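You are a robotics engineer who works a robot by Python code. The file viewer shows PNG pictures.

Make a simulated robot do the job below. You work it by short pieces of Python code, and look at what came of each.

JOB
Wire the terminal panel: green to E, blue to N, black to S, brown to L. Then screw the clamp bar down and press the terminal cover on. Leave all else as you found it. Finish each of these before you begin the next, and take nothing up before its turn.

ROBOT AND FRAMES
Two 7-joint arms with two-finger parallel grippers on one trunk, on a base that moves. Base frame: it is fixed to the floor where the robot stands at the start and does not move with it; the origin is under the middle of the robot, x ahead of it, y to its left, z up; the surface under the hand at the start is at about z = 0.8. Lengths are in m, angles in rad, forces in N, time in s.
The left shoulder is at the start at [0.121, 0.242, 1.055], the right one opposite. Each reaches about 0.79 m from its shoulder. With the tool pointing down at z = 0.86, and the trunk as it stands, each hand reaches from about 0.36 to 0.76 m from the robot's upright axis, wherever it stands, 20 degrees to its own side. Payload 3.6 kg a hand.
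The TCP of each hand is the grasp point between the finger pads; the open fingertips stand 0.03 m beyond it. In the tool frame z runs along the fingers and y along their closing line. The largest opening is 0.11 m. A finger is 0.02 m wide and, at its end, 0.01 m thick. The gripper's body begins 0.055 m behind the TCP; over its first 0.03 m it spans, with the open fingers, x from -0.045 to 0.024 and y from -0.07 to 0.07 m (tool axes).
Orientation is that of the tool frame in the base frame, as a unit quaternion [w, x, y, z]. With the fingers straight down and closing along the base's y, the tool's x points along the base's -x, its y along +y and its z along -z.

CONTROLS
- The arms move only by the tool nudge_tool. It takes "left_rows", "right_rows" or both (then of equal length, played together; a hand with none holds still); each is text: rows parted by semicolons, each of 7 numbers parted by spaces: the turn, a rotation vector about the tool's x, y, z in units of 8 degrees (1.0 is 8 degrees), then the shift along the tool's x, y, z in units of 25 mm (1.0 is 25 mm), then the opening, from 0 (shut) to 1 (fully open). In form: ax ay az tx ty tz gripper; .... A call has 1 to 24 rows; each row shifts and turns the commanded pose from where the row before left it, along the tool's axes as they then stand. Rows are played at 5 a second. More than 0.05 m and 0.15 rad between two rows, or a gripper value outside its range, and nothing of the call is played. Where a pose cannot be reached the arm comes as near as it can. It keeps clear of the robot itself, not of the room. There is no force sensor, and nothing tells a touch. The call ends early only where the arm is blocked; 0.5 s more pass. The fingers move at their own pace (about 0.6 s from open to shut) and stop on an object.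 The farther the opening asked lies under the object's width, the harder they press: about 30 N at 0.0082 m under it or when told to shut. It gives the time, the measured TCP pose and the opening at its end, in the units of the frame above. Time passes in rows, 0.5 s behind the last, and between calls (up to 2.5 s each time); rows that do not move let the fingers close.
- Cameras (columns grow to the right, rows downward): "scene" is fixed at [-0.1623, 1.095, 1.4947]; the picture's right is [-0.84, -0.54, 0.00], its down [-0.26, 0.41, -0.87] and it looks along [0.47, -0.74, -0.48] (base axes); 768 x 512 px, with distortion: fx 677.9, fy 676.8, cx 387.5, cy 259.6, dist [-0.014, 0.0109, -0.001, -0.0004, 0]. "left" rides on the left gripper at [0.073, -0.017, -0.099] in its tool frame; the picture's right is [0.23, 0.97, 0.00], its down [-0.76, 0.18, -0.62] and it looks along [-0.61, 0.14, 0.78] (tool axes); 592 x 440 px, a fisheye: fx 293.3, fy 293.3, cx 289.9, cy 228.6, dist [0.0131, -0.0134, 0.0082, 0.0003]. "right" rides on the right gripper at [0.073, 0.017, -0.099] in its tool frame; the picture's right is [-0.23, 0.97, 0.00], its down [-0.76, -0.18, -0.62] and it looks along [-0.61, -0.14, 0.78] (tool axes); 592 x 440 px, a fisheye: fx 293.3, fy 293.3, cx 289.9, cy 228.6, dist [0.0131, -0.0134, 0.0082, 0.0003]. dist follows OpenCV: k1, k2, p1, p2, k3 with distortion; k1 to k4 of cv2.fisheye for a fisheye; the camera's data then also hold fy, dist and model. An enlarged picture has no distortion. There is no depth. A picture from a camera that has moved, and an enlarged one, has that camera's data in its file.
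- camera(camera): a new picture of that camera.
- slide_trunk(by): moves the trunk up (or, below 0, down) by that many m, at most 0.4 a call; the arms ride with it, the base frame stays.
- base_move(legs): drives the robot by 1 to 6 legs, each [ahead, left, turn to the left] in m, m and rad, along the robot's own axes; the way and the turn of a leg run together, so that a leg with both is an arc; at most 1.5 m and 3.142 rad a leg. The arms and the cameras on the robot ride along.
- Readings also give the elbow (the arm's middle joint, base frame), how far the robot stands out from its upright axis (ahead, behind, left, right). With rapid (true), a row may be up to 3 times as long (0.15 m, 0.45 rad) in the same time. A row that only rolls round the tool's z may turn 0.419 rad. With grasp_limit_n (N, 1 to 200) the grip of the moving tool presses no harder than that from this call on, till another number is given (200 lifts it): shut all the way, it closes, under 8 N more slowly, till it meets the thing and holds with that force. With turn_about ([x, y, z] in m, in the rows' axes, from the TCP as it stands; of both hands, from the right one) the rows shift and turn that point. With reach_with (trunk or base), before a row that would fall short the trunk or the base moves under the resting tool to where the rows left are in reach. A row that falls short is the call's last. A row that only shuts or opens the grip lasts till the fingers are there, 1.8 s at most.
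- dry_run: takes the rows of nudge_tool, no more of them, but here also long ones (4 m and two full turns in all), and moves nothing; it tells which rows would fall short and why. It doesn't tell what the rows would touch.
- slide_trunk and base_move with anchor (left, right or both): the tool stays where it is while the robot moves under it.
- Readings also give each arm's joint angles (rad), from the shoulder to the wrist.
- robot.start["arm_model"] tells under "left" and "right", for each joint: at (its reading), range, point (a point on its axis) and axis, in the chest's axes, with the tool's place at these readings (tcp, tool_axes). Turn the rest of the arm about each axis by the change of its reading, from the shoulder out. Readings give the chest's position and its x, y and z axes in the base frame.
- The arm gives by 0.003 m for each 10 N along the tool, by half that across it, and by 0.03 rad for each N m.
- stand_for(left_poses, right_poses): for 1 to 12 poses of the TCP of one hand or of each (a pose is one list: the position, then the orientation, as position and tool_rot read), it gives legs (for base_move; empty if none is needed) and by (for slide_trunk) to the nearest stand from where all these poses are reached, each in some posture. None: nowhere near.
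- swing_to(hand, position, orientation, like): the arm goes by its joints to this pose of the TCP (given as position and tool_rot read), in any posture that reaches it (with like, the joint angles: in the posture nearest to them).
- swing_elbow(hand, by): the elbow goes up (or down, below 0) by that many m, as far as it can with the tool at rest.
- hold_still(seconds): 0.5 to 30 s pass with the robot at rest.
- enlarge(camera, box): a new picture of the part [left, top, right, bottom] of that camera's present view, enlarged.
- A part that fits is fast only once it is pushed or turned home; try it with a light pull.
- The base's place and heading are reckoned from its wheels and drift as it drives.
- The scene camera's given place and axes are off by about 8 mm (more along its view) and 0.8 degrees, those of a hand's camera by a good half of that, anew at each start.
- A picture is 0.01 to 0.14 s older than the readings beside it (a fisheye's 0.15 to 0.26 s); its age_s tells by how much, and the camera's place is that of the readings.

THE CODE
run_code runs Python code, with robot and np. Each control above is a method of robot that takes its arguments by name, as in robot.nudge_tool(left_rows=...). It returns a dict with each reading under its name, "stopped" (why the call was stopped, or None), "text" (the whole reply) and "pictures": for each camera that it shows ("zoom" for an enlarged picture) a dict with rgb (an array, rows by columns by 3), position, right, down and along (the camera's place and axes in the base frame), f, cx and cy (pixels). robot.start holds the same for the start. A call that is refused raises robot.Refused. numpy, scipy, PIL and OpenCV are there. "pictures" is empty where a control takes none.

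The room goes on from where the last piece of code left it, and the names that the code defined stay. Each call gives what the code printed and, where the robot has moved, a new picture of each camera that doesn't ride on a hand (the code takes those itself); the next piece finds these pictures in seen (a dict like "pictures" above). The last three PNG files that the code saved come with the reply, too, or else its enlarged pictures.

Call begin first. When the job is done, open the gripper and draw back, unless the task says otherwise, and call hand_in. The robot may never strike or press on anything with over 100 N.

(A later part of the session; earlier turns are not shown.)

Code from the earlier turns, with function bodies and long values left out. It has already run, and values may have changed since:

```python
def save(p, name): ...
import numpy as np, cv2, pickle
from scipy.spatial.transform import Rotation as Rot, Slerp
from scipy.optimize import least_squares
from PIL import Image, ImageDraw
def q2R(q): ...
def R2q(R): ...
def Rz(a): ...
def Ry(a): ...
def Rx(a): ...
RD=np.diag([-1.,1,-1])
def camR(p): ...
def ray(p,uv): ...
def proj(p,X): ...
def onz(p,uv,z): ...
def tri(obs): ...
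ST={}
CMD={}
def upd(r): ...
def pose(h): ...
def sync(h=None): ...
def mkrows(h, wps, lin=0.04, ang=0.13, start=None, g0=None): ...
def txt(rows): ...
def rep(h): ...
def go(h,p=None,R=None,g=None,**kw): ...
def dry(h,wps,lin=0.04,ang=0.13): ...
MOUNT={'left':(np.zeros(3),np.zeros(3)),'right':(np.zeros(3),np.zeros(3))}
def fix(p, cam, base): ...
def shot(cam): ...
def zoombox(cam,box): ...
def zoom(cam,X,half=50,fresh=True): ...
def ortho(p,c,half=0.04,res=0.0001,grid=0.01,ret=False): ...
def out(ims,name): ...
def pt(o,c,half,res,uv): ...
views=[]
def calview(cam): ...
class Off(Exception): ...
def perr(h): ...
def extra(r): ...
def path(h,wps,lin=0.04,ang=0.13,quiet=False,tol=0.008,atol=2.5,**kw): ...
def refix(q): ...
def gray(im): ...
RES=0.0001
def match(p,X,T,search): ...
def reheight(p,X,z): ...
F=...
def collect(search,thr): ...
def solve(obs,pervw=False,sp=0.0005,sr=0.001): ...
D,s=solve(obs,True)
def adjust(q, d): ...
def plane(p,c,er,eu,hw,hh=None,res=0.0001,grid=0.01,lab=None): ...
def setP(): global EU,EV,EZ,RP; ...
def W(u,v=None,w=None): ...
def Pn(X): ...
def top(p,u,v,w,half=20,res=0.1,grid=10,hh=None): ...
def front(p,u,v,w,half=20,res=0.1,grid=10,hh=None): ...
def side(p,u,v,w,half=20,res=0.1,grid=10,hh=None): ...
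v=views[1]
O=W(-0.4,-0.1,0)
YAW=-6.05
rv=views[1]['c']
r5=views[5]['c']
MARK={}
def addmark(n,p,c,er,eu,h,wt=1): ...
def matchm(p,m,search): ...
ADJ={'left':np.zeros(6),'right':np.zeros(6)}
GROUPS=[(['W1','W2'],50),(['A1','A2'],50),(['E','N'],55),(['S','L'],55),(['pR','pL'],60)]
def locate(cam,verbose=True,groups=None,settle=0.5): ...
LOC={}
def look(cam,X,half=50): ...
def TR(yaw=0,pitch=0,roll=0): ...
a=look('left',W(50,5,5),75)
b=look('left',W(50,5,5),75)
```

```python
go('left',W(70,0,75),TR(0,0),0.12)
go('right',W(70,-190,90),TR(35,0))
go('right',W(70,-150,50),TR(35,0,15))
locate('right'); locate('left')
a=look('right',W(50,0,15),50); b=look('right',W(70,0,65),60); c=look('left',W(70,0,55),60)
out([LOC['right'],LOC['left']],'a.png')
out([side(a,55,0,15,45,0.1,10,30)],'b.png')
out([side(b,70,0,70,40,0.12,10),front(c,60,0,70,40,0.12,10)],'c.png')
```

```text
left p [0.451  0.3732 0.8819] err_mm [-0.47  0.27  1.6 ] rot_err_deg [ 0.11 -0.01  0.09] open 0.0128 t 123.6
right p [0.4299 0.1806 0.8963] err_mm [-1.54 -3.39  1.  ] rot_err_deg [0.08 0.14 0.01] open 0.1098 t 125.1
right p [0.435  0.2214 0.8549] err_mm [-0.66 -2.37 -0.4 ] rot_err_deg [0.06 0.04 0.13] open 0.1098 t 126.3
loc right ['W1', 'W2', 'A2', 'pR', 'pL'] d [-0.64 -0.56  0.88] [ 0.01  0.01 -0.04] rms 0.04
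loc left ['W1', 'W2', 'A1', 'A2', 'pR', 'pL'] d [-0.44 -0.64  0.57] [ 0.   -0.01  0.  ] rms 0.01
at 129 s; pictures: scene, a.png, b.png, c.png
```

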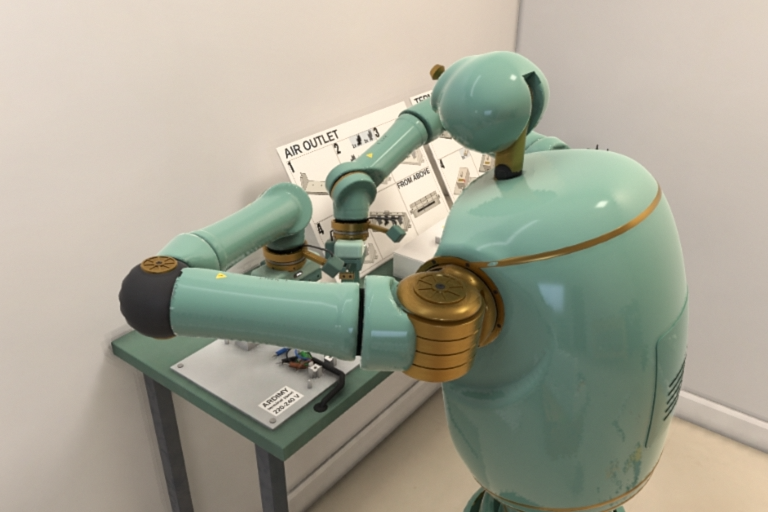

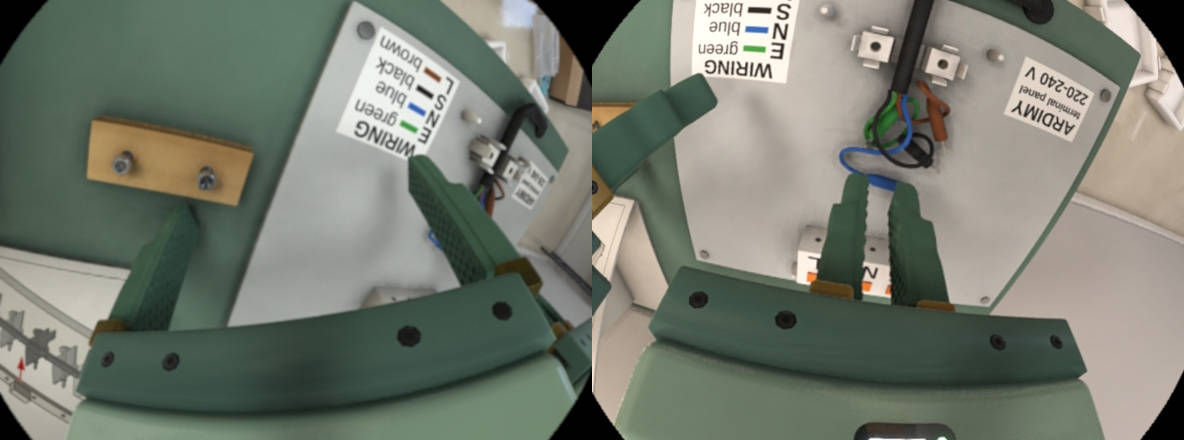

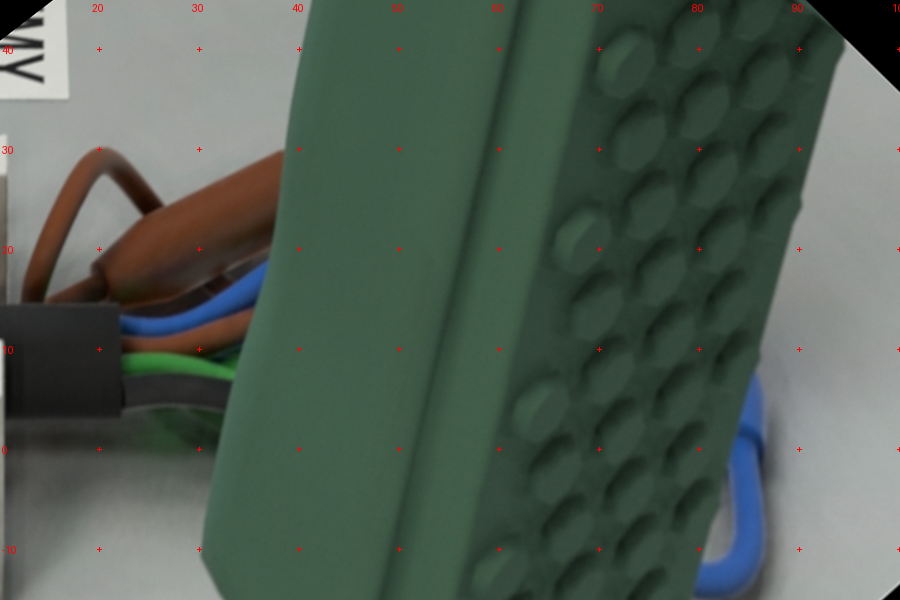

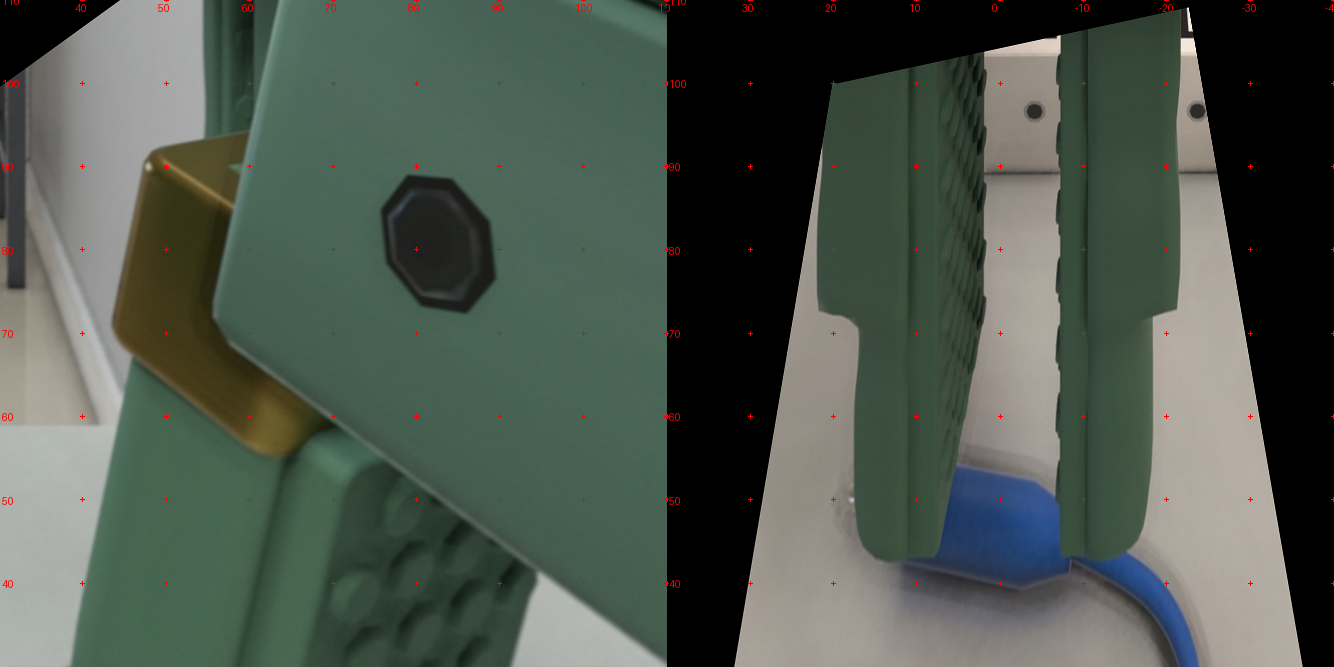

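```python
go('right',None,None,0.0)
locate('right'); locate('left')
a=look('right',W(50,0,15),50); b=look('right',W(70,0,65),60)
out([LOC['right'],LOC['left']],'a.png')
out([side(a,55,0,15,45,0.1,10,30)],'b.png')
out([side(b,70,-10,70,40,0.12,10)],'c.png')
print(Pn(LOC['right']['position']),Pn(LOC['left']['position']))
```

```text
right p [0.4352 0.2212 0.853 ] err_mm [-0.46 -2.57 -2.3 ] rot_err_deg [0.03 0.17 0.04] open 0.0001 t 132.0
loc right ['W1', 'W2', 'pR', 'pL'] d [-0.58 -0.7   1.04] [ 0.01 -0.02 -0.02] rms 0.04
loc left ['W1', 'W2', 'A1', 'A2', 'pR', 'pL'] d [-0.43 -0.64  0.59] [ 0.   -0.01 -0.  ] rms 0.02
[  14.008  -204.3669  139.6733] [ -9.2567 -17.7723 173.1123]
at 134 s; pictures: scene, a.png, b.png, c.png
```

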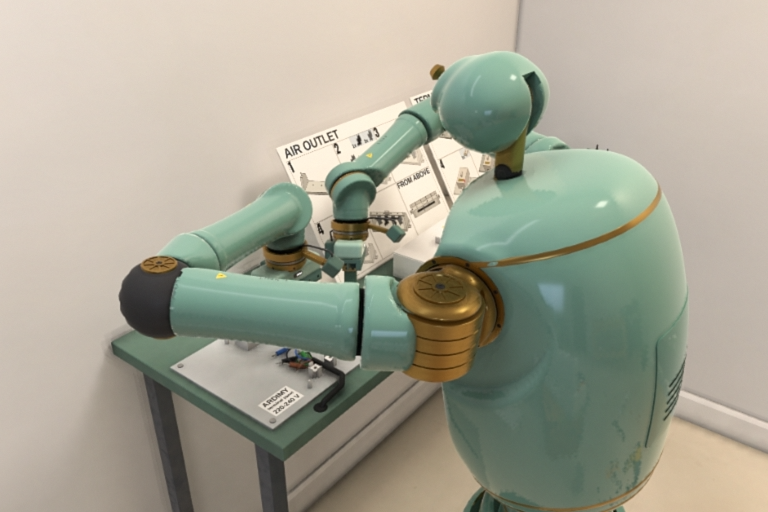

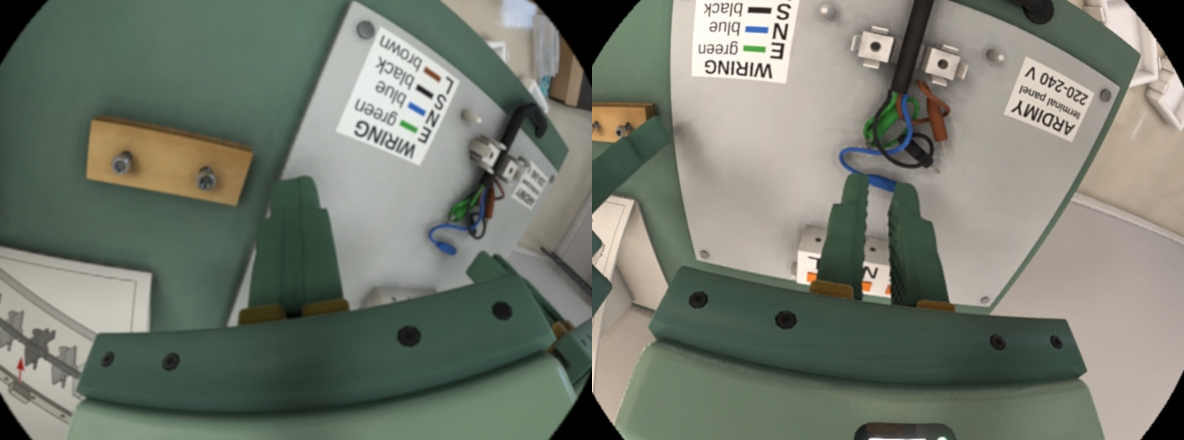

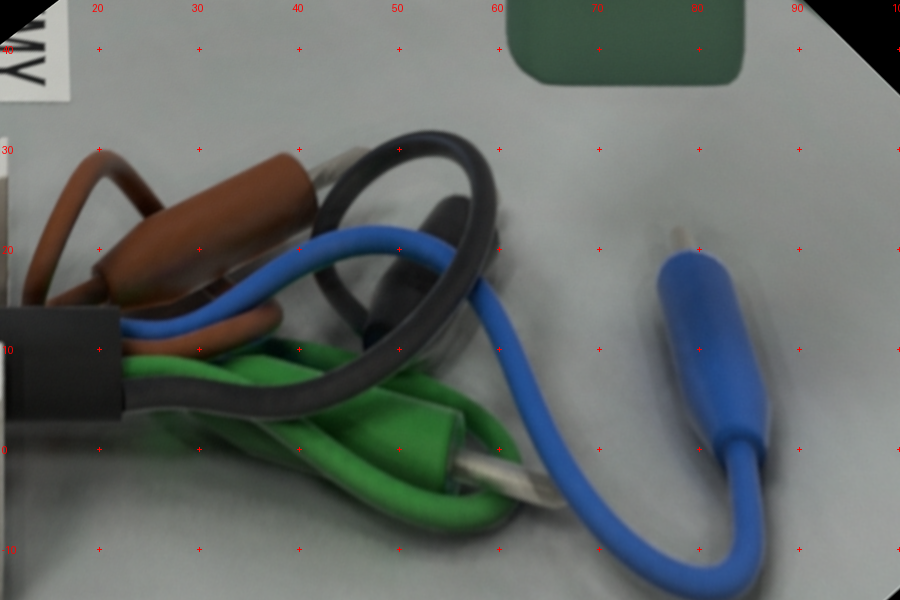

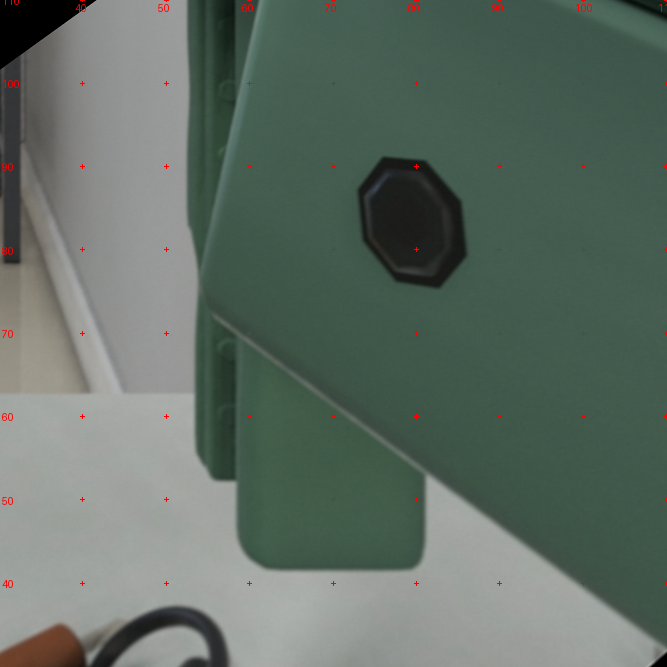

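```python
TN={}; 
for c,sg in [('left',1),('right',-1)]:
    p,R=pose(c); raw=LOC[c]['raw']
    print(c,R.T@(raw['position']-p),(R.T@camR(raw)).T)
    t=np.array([0.0734,-0.0172*sg,-0.0991]); al=np.array([-0.6062,0.1423*sg,0.7825]); al/=np.linalg.norm(al)
    rt=np.array([0.2285*sg,0.9735,0]); rt-=al*(al@rt); rt/=np.linalg.norm(rt)
    TN[c]=(t,np.array([rt,np.cross(al,rt),al]).T)
def toolpose(c):
    raw=LOC[c]['raw']; Rb=camR(raw); d=ADJ[c]
    Rt=Rb@Rot.from_rotvec(d[3:]).as_matrix()@TN[c][1].T
    return np.array(raw['position'])+Rb@d[:3]-Rt@TN[c][0],Rt
def ypr(R): return Rot.from_matrix(RP.T@R@RD).as_euler('ZYX',degrees=True)
def tipP(c):
    p,R=toolpose(c); return Pn(p+R[:,2]*0.03)
def where(c):
    p,R=toolpose(c); print(c,'TCP',Pn(p).round(2),'tip',tipP(c).round(2),'ypr',ypr(R).round(2),'cmd',Pn(CMD[c][0]).round(2),'open',ST[c+'_opening'])
def tipto(h,uvw,R=None,g=None,**kw):
    R=CMD[h][1] if R is None else R
    return go(h,W(uvw)-R[:,2]*0.03,R,g,**kw)
def rel(h,d,g=None,**kw): return go(h,CMD[h][0]+RP@np.array(d,float)*1e-3,None,g,**kw)
where('left'); where('right')
go('left',None,None,0.0)
tipto('left',[78,-45,30],TR(0)); tipto('left',[78,-45,6],lin=0.01)
locate('left'); where('left')
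a=look('left',W(60,-10,5),75); locate('right'); b=look('right',W(65,-20,5),60)
out([top(a,60,-10,3,50,0.14),side(b,70,-55,10,45,0.14,10,35)],'a.png')
```

```text
left [ 0.0736 -0.0172 -0.0978] [[ 0.2288  0.9735  0.0003]
 [-0.7616  0.1791 -0.6228]
 [-0.6063  0.1422  0.7824]]
right [ 0.0738  0.0176 -0.0999] [[-0.2261  0.9741  0.0004]
 [-0.7624 -0.1767 -0.6226]
 [-0.6064 -0.141   0.7826]]
left TCP [69.16 -0.   74.27] tip [69.16  0.04 44.27] ypr [ 0.1  -0.    0.09] cmd [70.  0. 75.] open 0.0128
right TCP [  69.4  -152.84   47.13] tip [  64.86 -146.5    18.16] ypr [35.19  0.12 15.07] cmd [  70. -150.   50.] open 0.0001
left p [0.4507 0.373  0.8822] err_mm [-0.77  0.07  1.9 ] rot_err_deg [0.12 0.11 0.09] open 0.0 t 137.5
left p [0.4531 0.3272 0.8641] err_mm [-1.58 -0.14 -1.2 ] rot_err_deg [0.35 0.1  0.21] open 0.0 t 138.5
left p [0.4543 0.3288 0.8409] err_mm [-0.38  1.46 -0.4 ] rot_err_deg [0.35 0.1  0.21] open 0.0 t 139.6
loc left ['A1', 'A2', 'pR', 'pL'] d [-0.08 -0.81  0.36] [ 0.   -0.02  0.  ] rms 0.02
left TCP [ 76.97 -44.58  34.47] tip [ 76.94 -44.49   4.47] ypr [0.08 0.07 0.18] cmd [ 78. -45.  36.] open 0.0
loc right ['W1', 'W2', 'pR', 'pL'] d [-0.62 -0.58  1.  ] [ 0.01 -0.01 -0.02] rms 0.03
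at 142 s; pictures: scene, a.png
```

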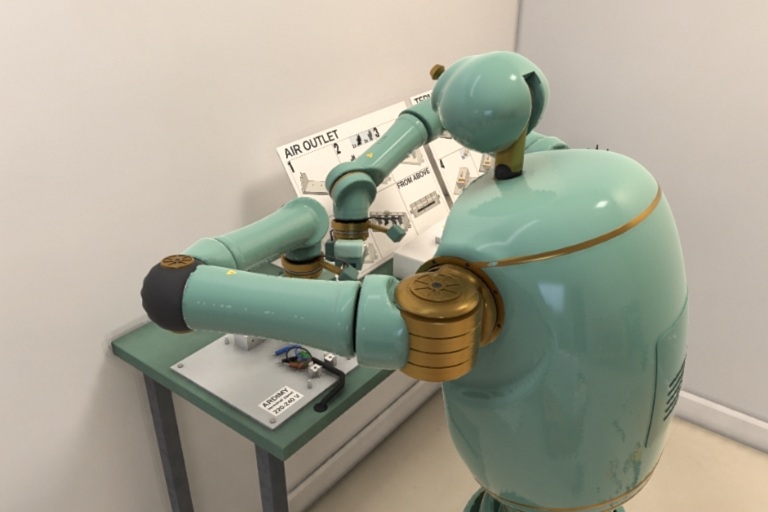

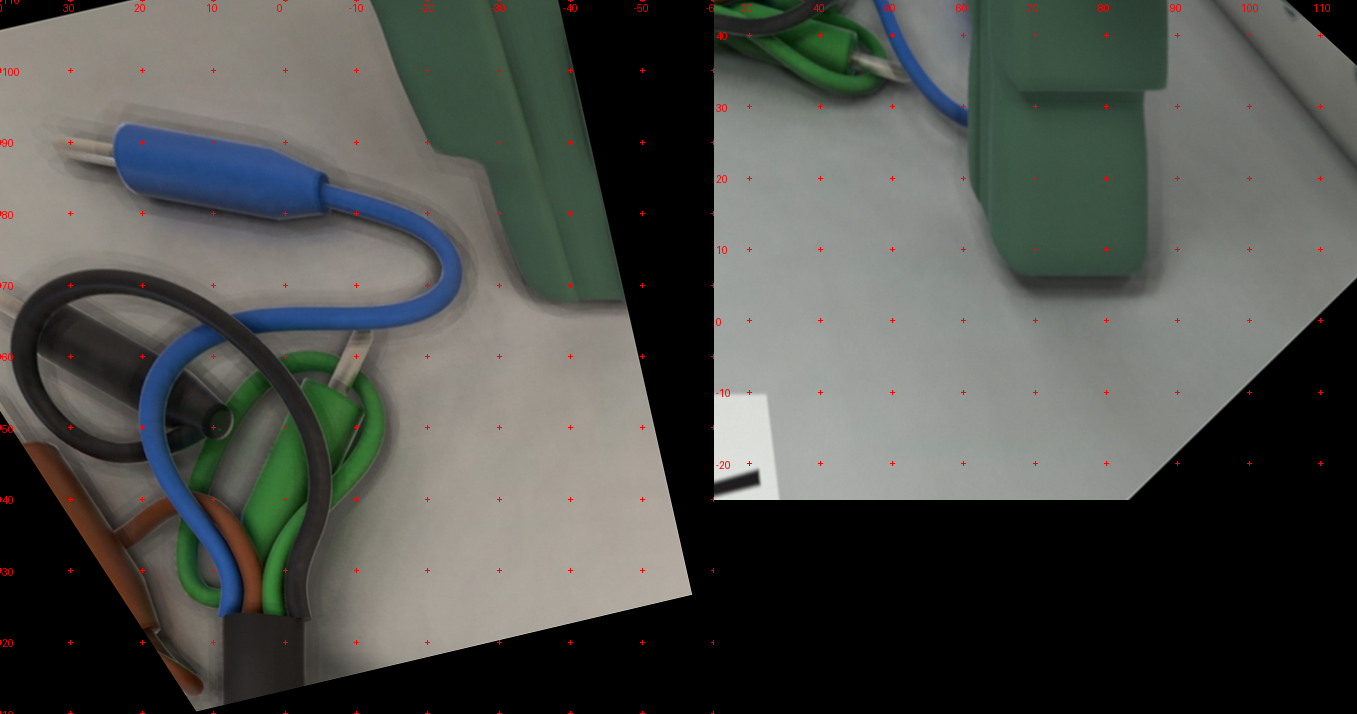

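```python
rel('left',[0,0,-3.6],lin=0.004); locate('left'); where('left')
rel('left',[3,25,0],lin=0.004); locate('left'); where('left')
a=look('left',W(65,5,5),95); locate('right'); b=look('right',W(65,-0,5),60)
out([top(a,65,10,3,50,0.14),top(b,65,10,3,50,0.14)],'a.png')
```

```text
left p [0.4528 0.3271 0.8379] err_mm [-1.88 -0.24  0.2 ] rot_err_deg [0.12 0.11 0.09] open 0.0 t 144.9
loc left ['W1', 'A1', 'A2', 'pR', 'pL'] d [-0.05 -0.02  0.08] [-0.    0.02 -0.01] rms 0.02
left TCP [ 76.68 -45.36  31.25] tip [ 76.67 -45.27   1.25] ypr [0.08 0.02 0.17] cmd [ 78.  -45.   32.4] open 0.0
left p [0.4581 0.3515 0.8393] err_mm [-2.2  -0.38  1.6 ] rot_err_deg [ 0.11 -0.01  0.09] open 0.0 t 147.7
loc left ['A1', 'A2', 'pR', 'pL'] d [ 0.64 -0.46 -0.09] [ 0.   -0.02  0.02] rms 0.03
left TCP [ 79.82 -20.83  31.68] tip [ 79.81 -20.68   1.68] ypr [0.16 0.   0.3 ] cmd [ 81.  -20.   32.4] open 0.0
loc right ['W1', 'W2', 'pR', 'pL'] d [-0.61 -0.57  1.02] [ 0.01 -0.01 -0.04] rms 0.04
at 150 s; pictures: scene, a.png
```

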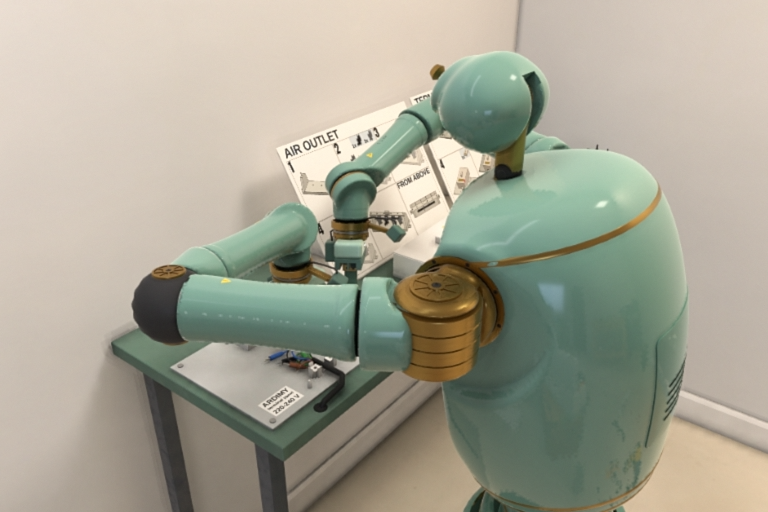

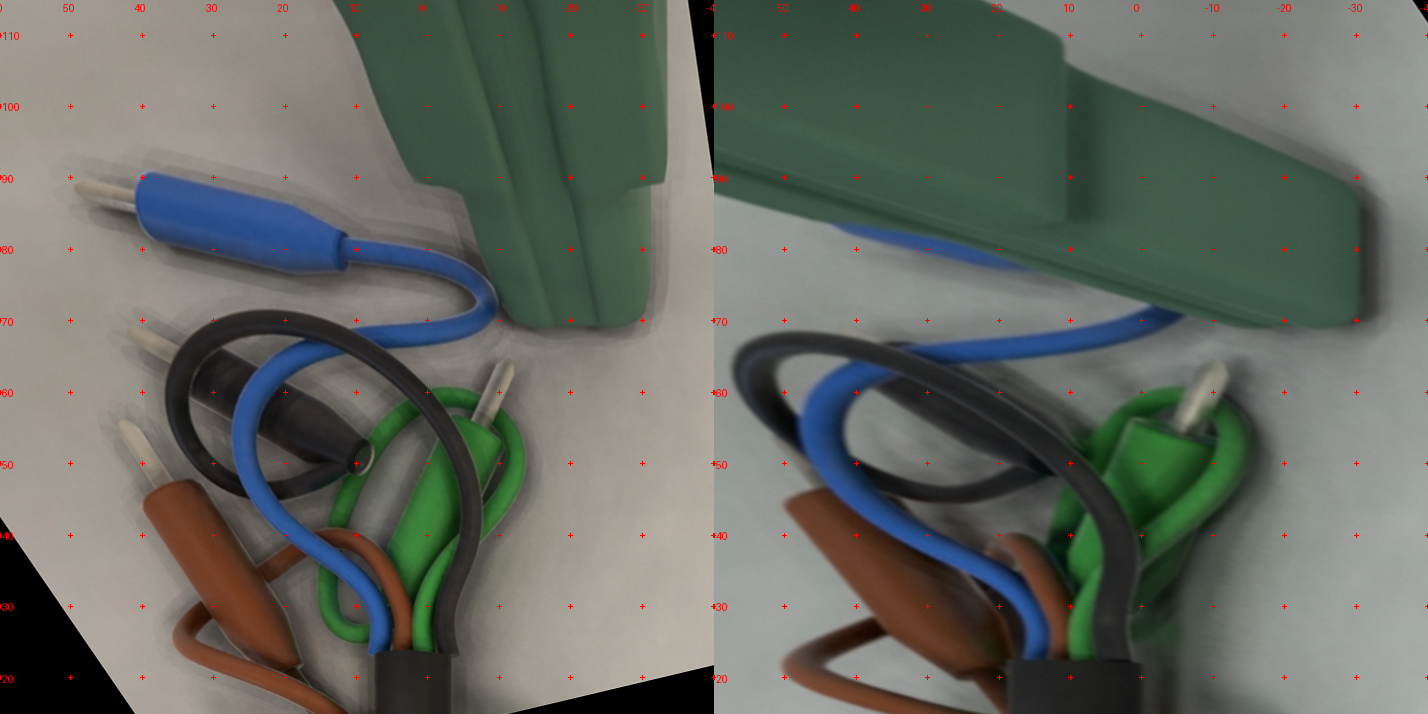

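```python
path('left',[(CMD['left'][0]+RP@np.array([-2,4,-0.3])*1e-3,None,None),(CMD['left'][0]+RP@np.array([-1,19,-0.3])*1e-3,None,None)],lin=0.004)
locate('left'); where('left')
a=look('left',W(65,15,5),95)
rel('left',[5,-10,0],lin=0.005); rel('left',[0,0,25],lin=0.01)
locate('left'); b=look('left',W(65,15,5),85)
out([top(a,65,15,3,50,0.14),top(b,65,15,3,50,0.14)],'a.png')
```

```text
left p [0.4606 0.3727 0.8385] err_mm [-0.71  1.82  1.1 ] rot_err_deg [ 0.   -0.    0.09] open 0.0 t 153.9
loc left ['A1', 'A2', 'pR', 'pL'] d [0.32 0.32 0.56] [-0.01 -0.01  0.01] rms 0.02
left TCP [78.84 -1.03 31.75] tip [78.86 -0.96  1.75] ypr [ 0.07 -0.04  0.13] cmd [80.  -1.  32.1] open 0.0
left p [0.4662 0.3619 0.8381] err_mm [0.98 1.49 0.7 ] rot_err_deg [0.12 0.11 0.09] open 0.0 t 155.8
left p [0.4639 0.3621 0.8619] err_mm [-1.32  1.69 -0.5 ] rot_err_deg [0.12 0.11 0.09] open 0.0 t 156.9
loc left ['A1', 'A2', 'L', 'pR', 'pL'] d [ 0.56 -0.65 -0.32] [ 0.02 -0.    0.07] rms 0.02
at 158 s; pictures: scene, a.png
```

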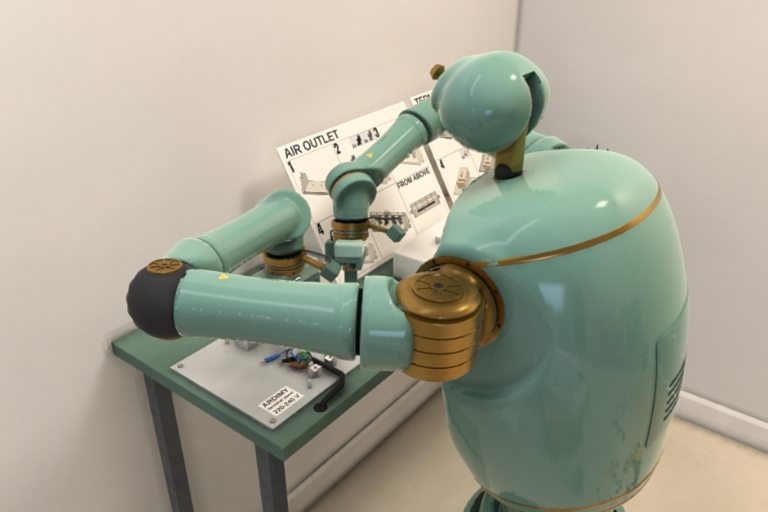

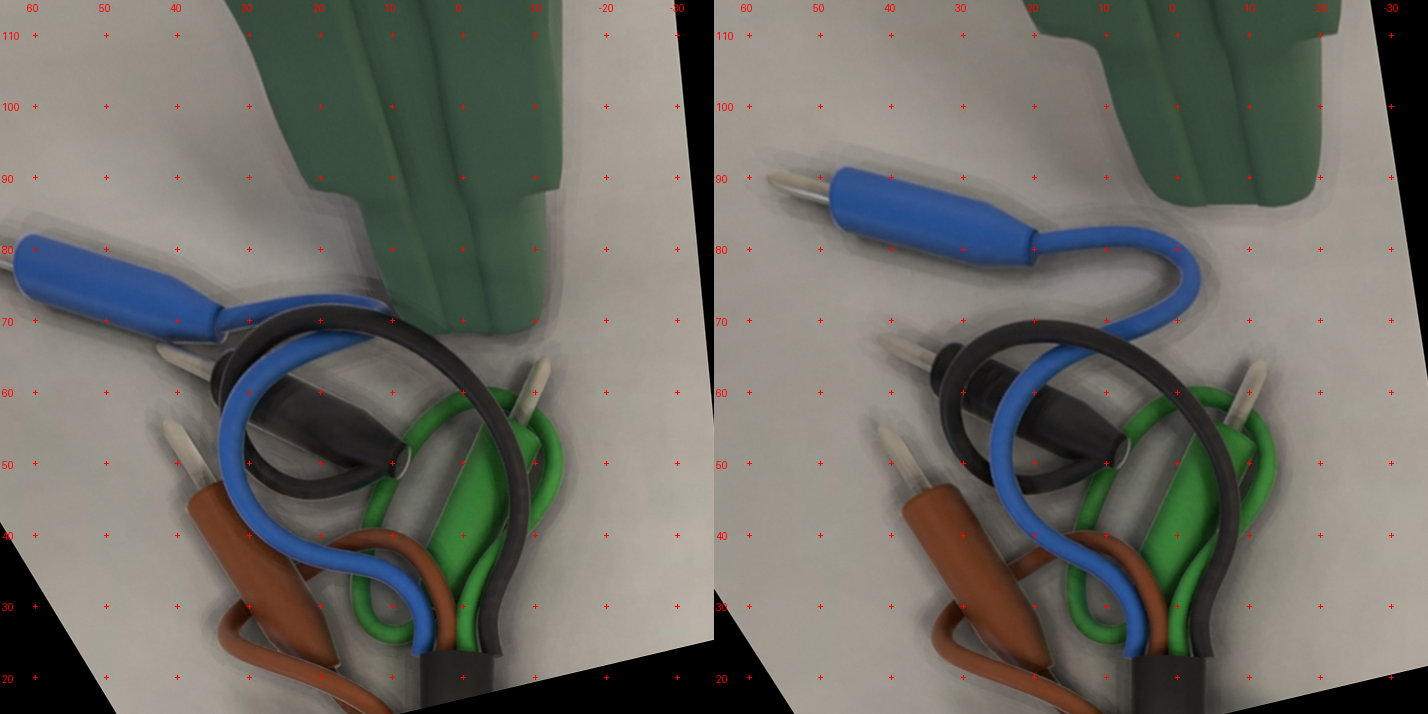

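```python
locate('right'); a=look('left',W(55,-8,4),50); b=look('right',W(55,-8,4),50)
out([top(a,55,-8,4,20,0.06,5),top(b,55,-8,4,20,0.06,5)],'a.png')
print(Pn(a['position']),Pn(b['position']))
def triP(items):
    # items: (pic,(u,v,w)) points read off any rectified plane
    X,e=tri([(p,proj(p,W(x))) for p,x in items]); return Pn(X).round(2),(e*1e3).round(2)
```

```text
loc right ['W1', 'W2', 'A2', 'pR', 'pL'] d [-0.68 -0.53  0.93] [ 0.01  0.01 -0.03] rms 0.04
[  5.3171 -28.9908 155.1165] [  13.8975 -205.1048  140.3313]
at 161 s; pictures: scene, a.png
```

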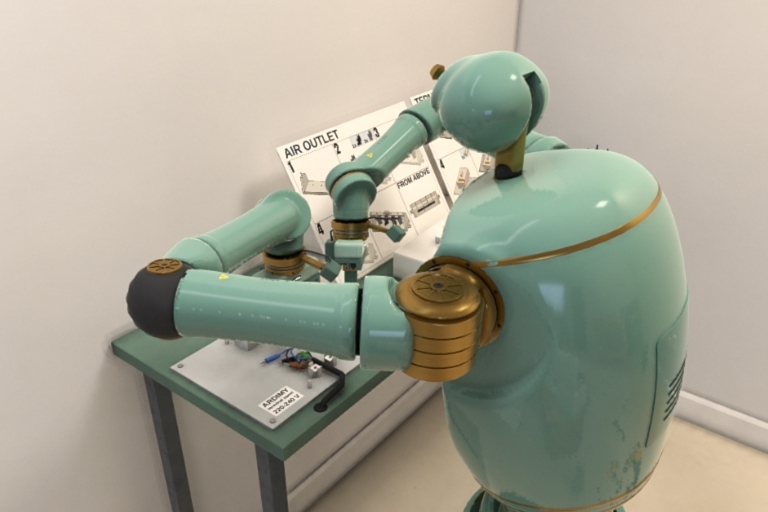

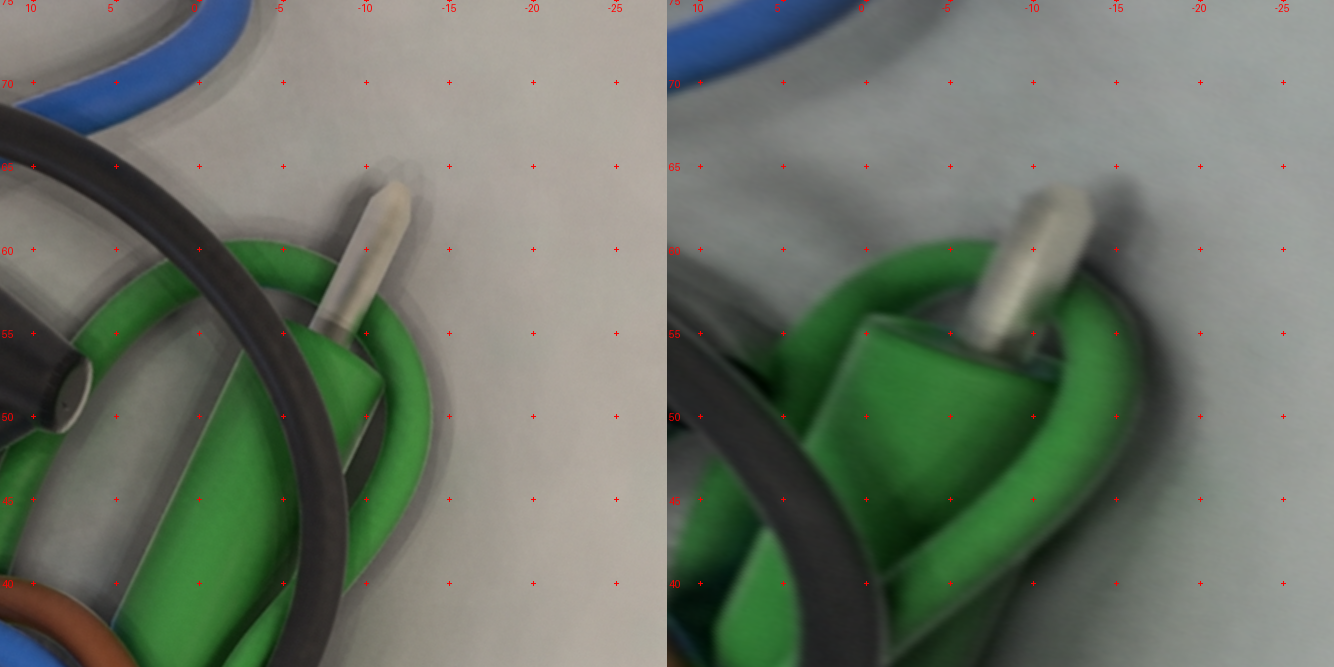

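```python
def axis(p0,yaw):
    d=np.array([np.cos(np.radians(yaw)),np.sin(np.radians(yaw)),0]); n=np.array([-d[1],d[0],0])
    return lambda s,nn,w: np.array([p0[0],p0[1],0])+s*d+nn*n+np.array([0,0,w])
def servo(h,target,R=None,n=3,tol=0.3,gain=1.0,lin=0.01,mask=(1,1,1)):
    # bring the fingertip centre to target (panel mm) by vision
    for i in range(n+1):
        locate(h,verbose=False); e=(np.array(target)-tipP(h))*mask
        if np.abs(e).max()<tol or i==n: break
        e=np.clip(e,-6,6)
        rel(h,e*gain,quiet=True,lin=lin)
    where(h)
G=axis((53.8,-7.4),-24.5)
tipto('left',G(25,-4,20),TR(-24.5),0.075); tipto('left',G(25,-4,3),lin=0.006)
servo('left',G(25,-4,1.0),n=1)
rel('left',G(22,0,1)-G(25,-4,1),lin=0.004)
servo('left',G(22,0,1.0),n=2)
a=look('left',W(60,-8,4),70); out(top(a,60,-8,4,30,0.08,5),'a.png')
```

```text
left p [0.453  0.3501 0.8546] err_mm [-1.07 -1.03 -0.7 ] rot_err_deg [ 0.14  0.08 -0.08] open 0.008 t 165.2
left p [0.4537 0.3509 0.8385] err_mm [-0.37 -0.23  0.2 ] rot_err_deg [0.17 0.19 0.17] open 0.008 t 166.2
left TCP [ 74.9  -21.95  31.12] tip [ 74.83 -21.88   1.12] ypr [-24.47   0.19   0.07] cmd [ 75.9  -20.74  32.04] open 0.008
left p [0.4541 0.3567 0.837 ] err_mm [-0.49  0.04 -0.34] rot_err_deg [0.28 0.16 0.17] open 0.008 t 169.6
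left TCP [ 73.82 -16.37  30.89] tip [ 73.72 -16.29   0.89] ypr [-24.48   0.23   0.06] cmd [ 74.82 -15.85  32.04] open 0.008
at 171 s; pictures: scene, a.png
```

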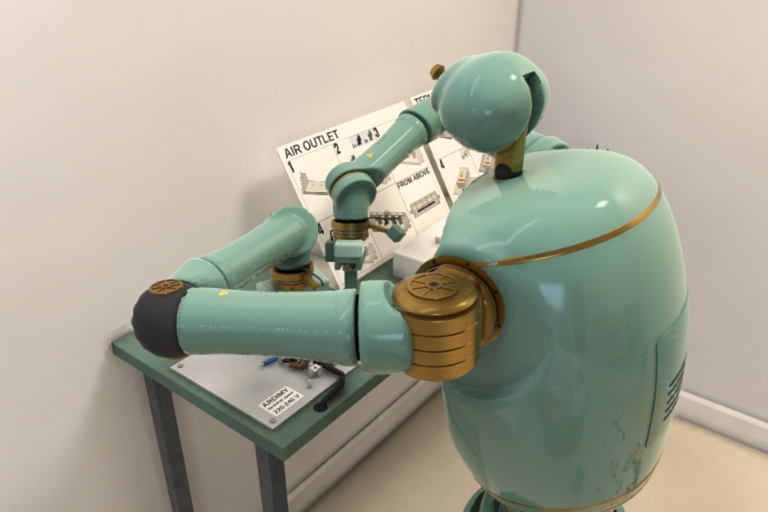

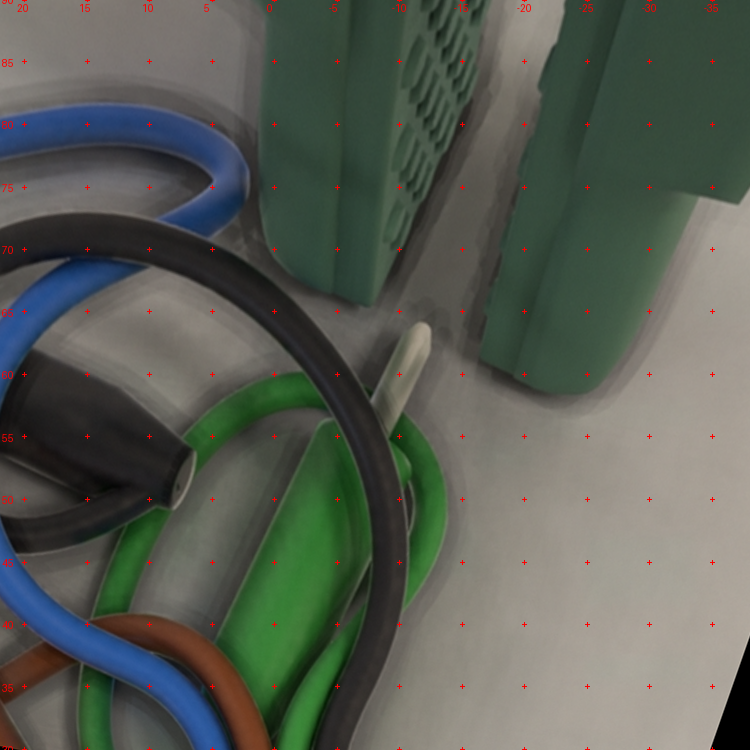

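```python
rel('left',G(14,0,1)-G(22,0,1),lin=0.002)
locate('left'); where('left')
a=look('left',W(58,-8,4),60); locate('right'); b=look('right',W(55,-8,4),50)
out([top(a,58,-8,4,25,0.08,5),top(b,58,-8,4,25,0.08,5)],'a.png')
```

```text
left p [0.4472 0.3611 0.8378] err_mm [-0.51  0.38  0.46] rot_err_deg [0.25 0.05 0.17] open 0.008 t 174.4
loc left ['W1', 'W2', 'A1', 'A2', 'pR', 'pL'] d [-0.36 -0.    1.19] [-0.   -0.08  0.06] rms 0.02
left TCP [ 66.36 -13.17  31.54] tip [ 66.32 -13.11   1.54] ypr [-24.45   0.12   0.07] cmd [ 67.55 -12.54  32.04] open 0.008
loc right ['W1', 'W2', 'pR', 'pL'] d [-0.7  -0.63  0.88] [ 0.01 -0.01 -0.02] rms 0.03
at 177 s; pictures: scene, a.png
```

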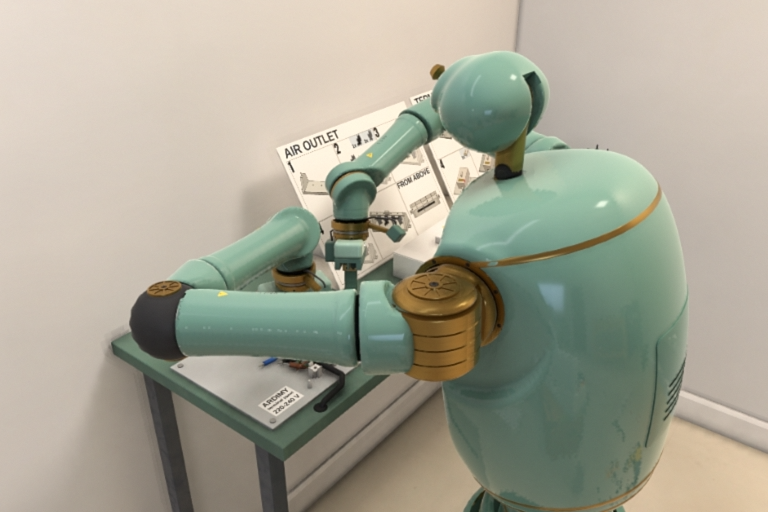

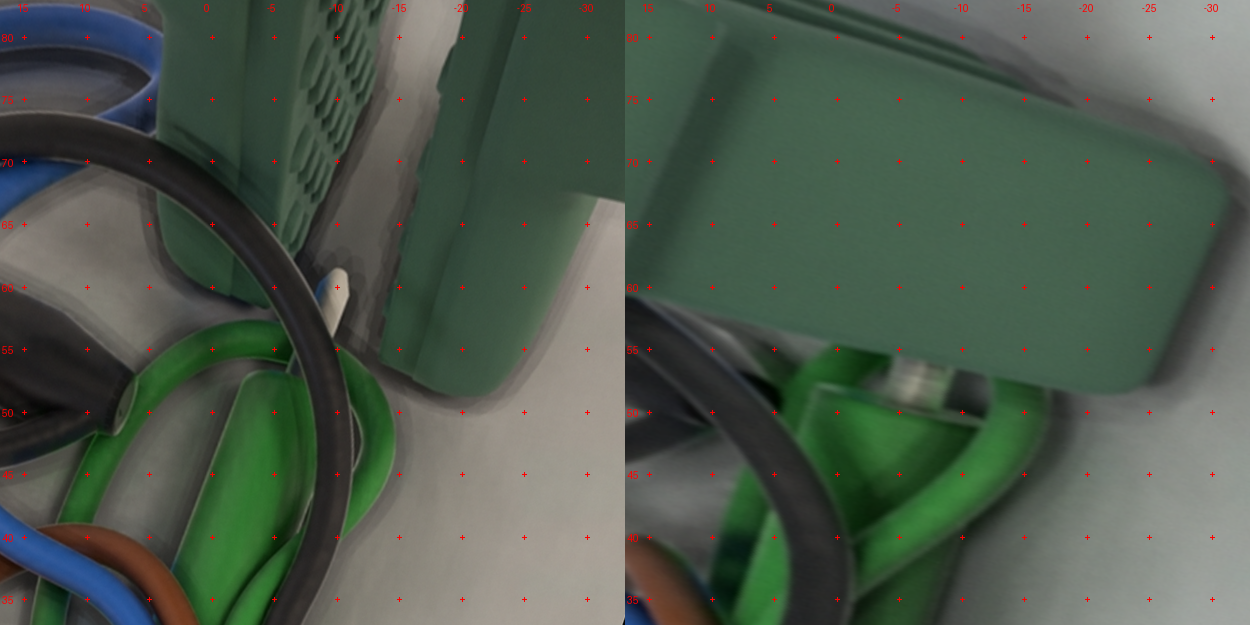

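```python
go('left',None,None,0.0); print(ST['left_opening'])
rel('left',G(15,0,1.0)-G(0,0,0),lin=0.003)
locate('left'); where('left')
a=look('left',W(58,-8,4),85); locate('right'); b=look('right',W(55,-8,4),50)
out([top(a,58,-8,4,40,0.11,10),top(b,58,-8,4,40,0.11,10)],'a.png')
```

```text
left p [0.4471 0.3612 0.8377] err_mm [-0.61  0.48  0.36] rot_err_deg [0.17 0.19 0.17] open 0.0013 t 179.7
0.0013
left p [0.4594 0.3544 0.8396] err_mm [-1.22  1.3   1.26] rot_err_deg [0.2  0.3  0.17] open 0.0013 t 181.2
loc left ['W1', 'W2', 'A1', 'A2', 'E', 'N', 'pR', 'pL'] d [-0.49  0.25  0.24] [-0.06 -0.01  0.06] rms 0.03
left TCP [ 79.89 -19.26  32.6 ] tip [ 79.8  -19.19   2.6 ] ypr [-24.49   0.22   0.06] cmd [ 81.19 -18.76  33.04] open 0.0013
loc right ['W1', 'W2', 'pR', 'pL'] d [-0.64 -0.64  1.03] [ 0.01 -0.01 -0.02] rms 0.03
at 183 s; pictures: scene, a.png
```

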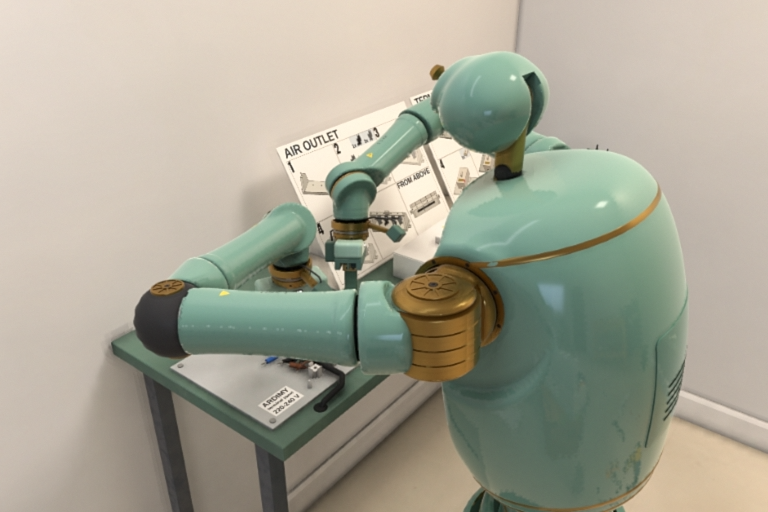

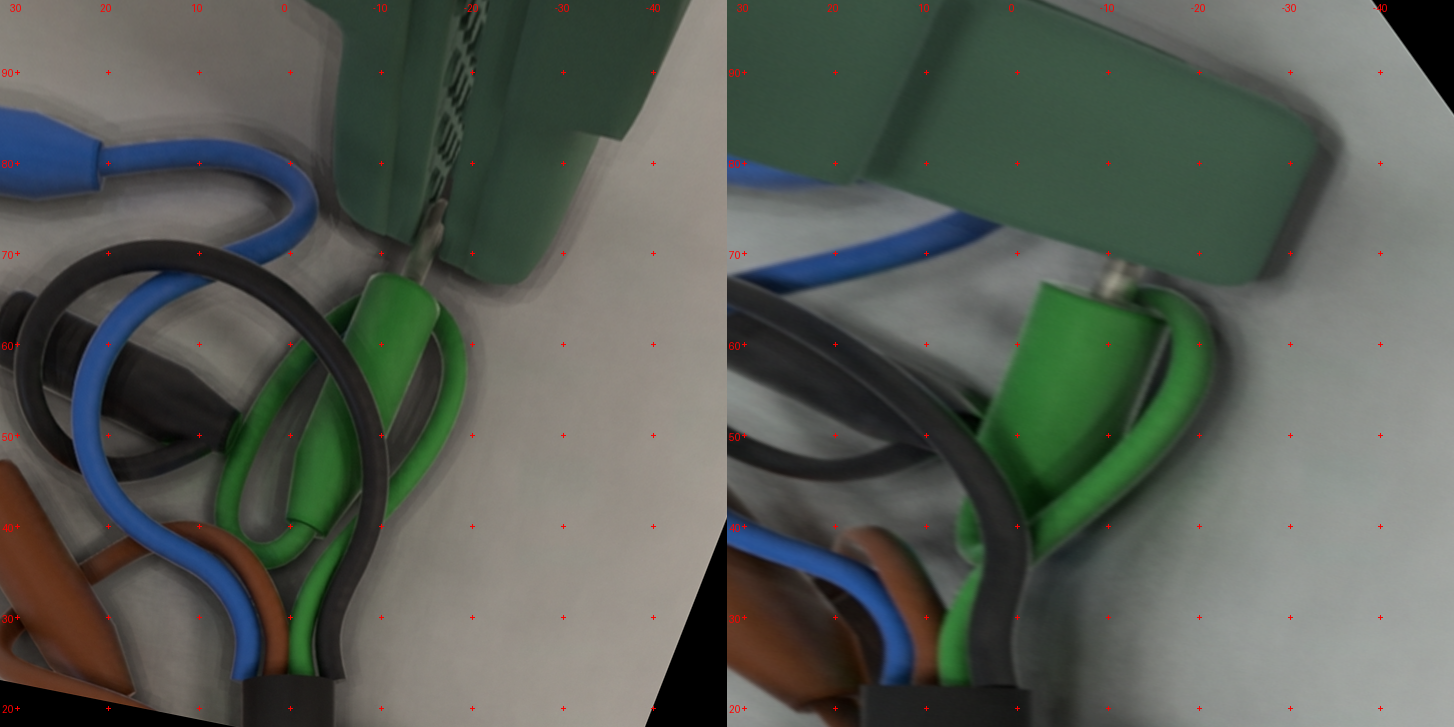

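```python
rel('left',G(6,0,3.0)-G(0,0,0),lin=0.003)
rel('left',G(22,0,1.0)-G(0,0,0),lin=0.003)
locate('left'); where('left')
a=look('left',W(65,-12,6),100); locate('right'); b=look('right',W(65,-12,6),55)
out([top(a,68,-12,6,45,0.125,10),top(b,68,-12,6,45,0.125,10)],'a.png')
```

```text
left p [0.4659 0.3491 0.842 ] err_mm [ 0.11 -0.95  0.66] rot_err_deg [ 0.2   0.3  -0.08] open 0.0013 t 186.8
left p [0.4834 0.339  0.8439] err_mm [-1.34  0.13  1.56] rot_err_deg [0.06 0.22 0.28] open 0.0013 t 188.7
loc left ['W1', 'W2', 'E', 'N'] d [ 1.07 -1.05 -1.13] [ 0.02 -0.   -0.07] rms 0.03
left TCP [105.4  -30.85  36.46] tip [105.39 -30.76   6.46] ypr [-24.45   0.09   0.14] cmd [106.67 -30.37  37.04] open 0.0013
loc right ['W1', 'W2', 'pR', 'pL'] d [-0.62 -0.58  1.  ] [ 0.01 -0.01 -0.02] rms 0.03
at 191 s; pictures: scene, a.png
```

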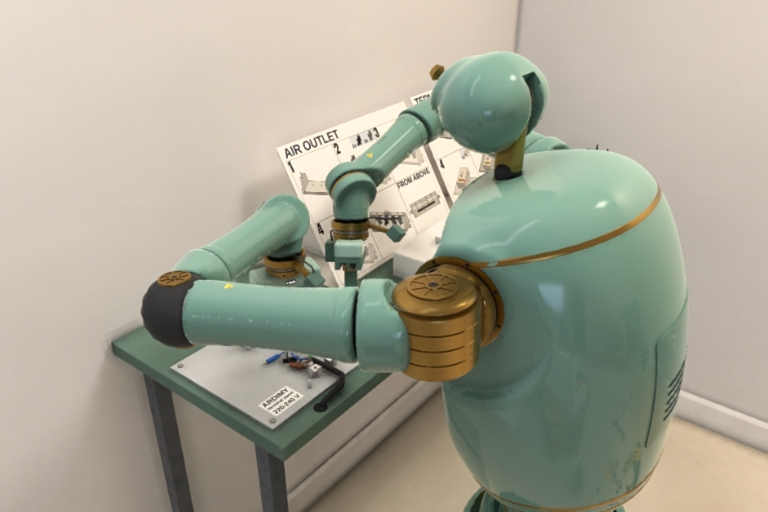

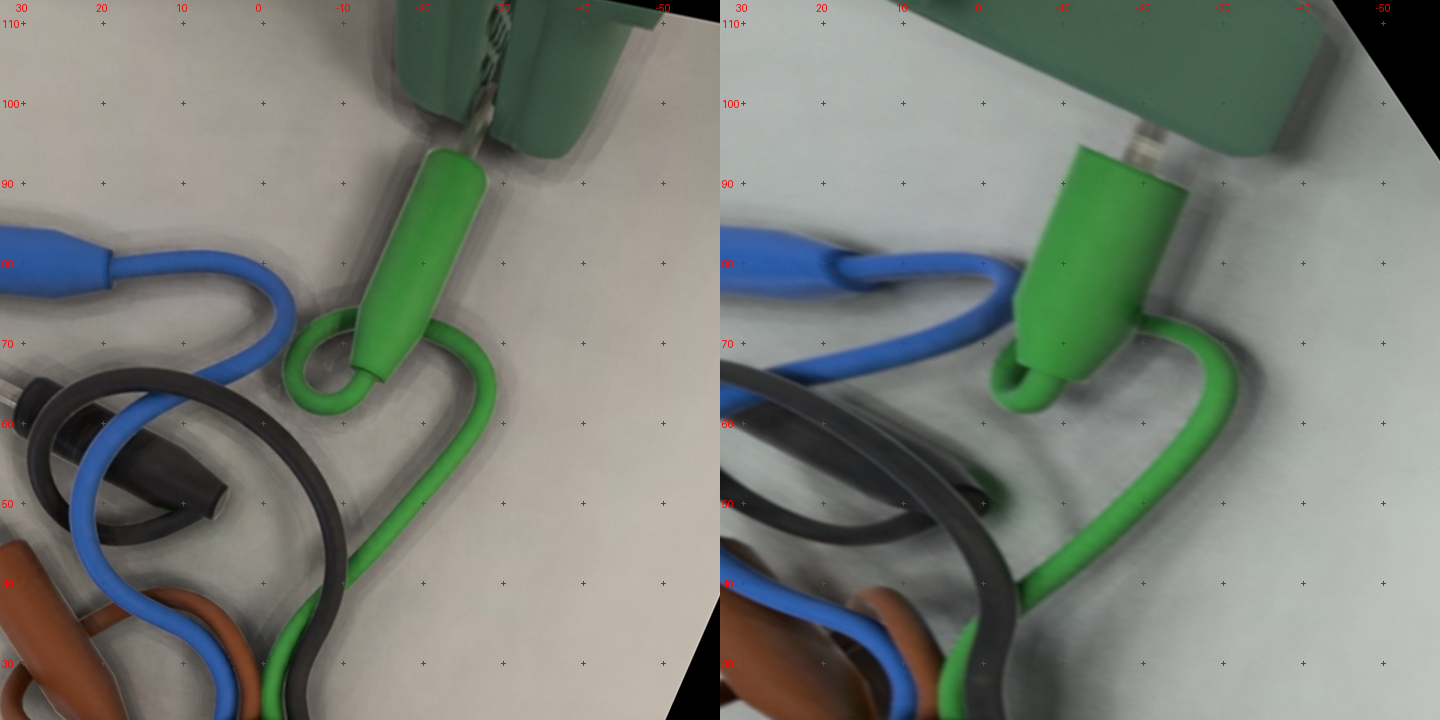

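```python
tipto('left',[120,-66,14],TR(-33),lin=0.004)
locate('left'); where('left')
a=look('left',W(75,-30,10),110); locate('right'); b=look('right',W(75,-30,10),70)
out([top(a,75,-30,12,50,0.14,10),top(b,75,-30,12,50,0.14,10)],'a.png')
```

```text
left p [0.4933 0.3018 0.8495] err_mm [-0.93 -0.23  0.2 ] rot_err_deg [-0.07  0.15  0.15] open 0.0013 t 195.6
loc left ['E', 'N', 'S', 'L'] d [-0.39  1.02 -0.08] [-0.   -0.    0.03] rms 0.02
left TCP [118.92 -67.37  42.94] tip [118.99 -67.48  12.94] ypr [-32.99  -0.21  -0.1 ] cmd [120. -66.  44.] open 0.0013
loc right ['W1', 'W2', 'pR', 'pL'] d [-0.61 -0.6   1.04] [ 0.01 -0.01 -0.02] rms 0.04
at 198 s; pictures: scene, a.png
```

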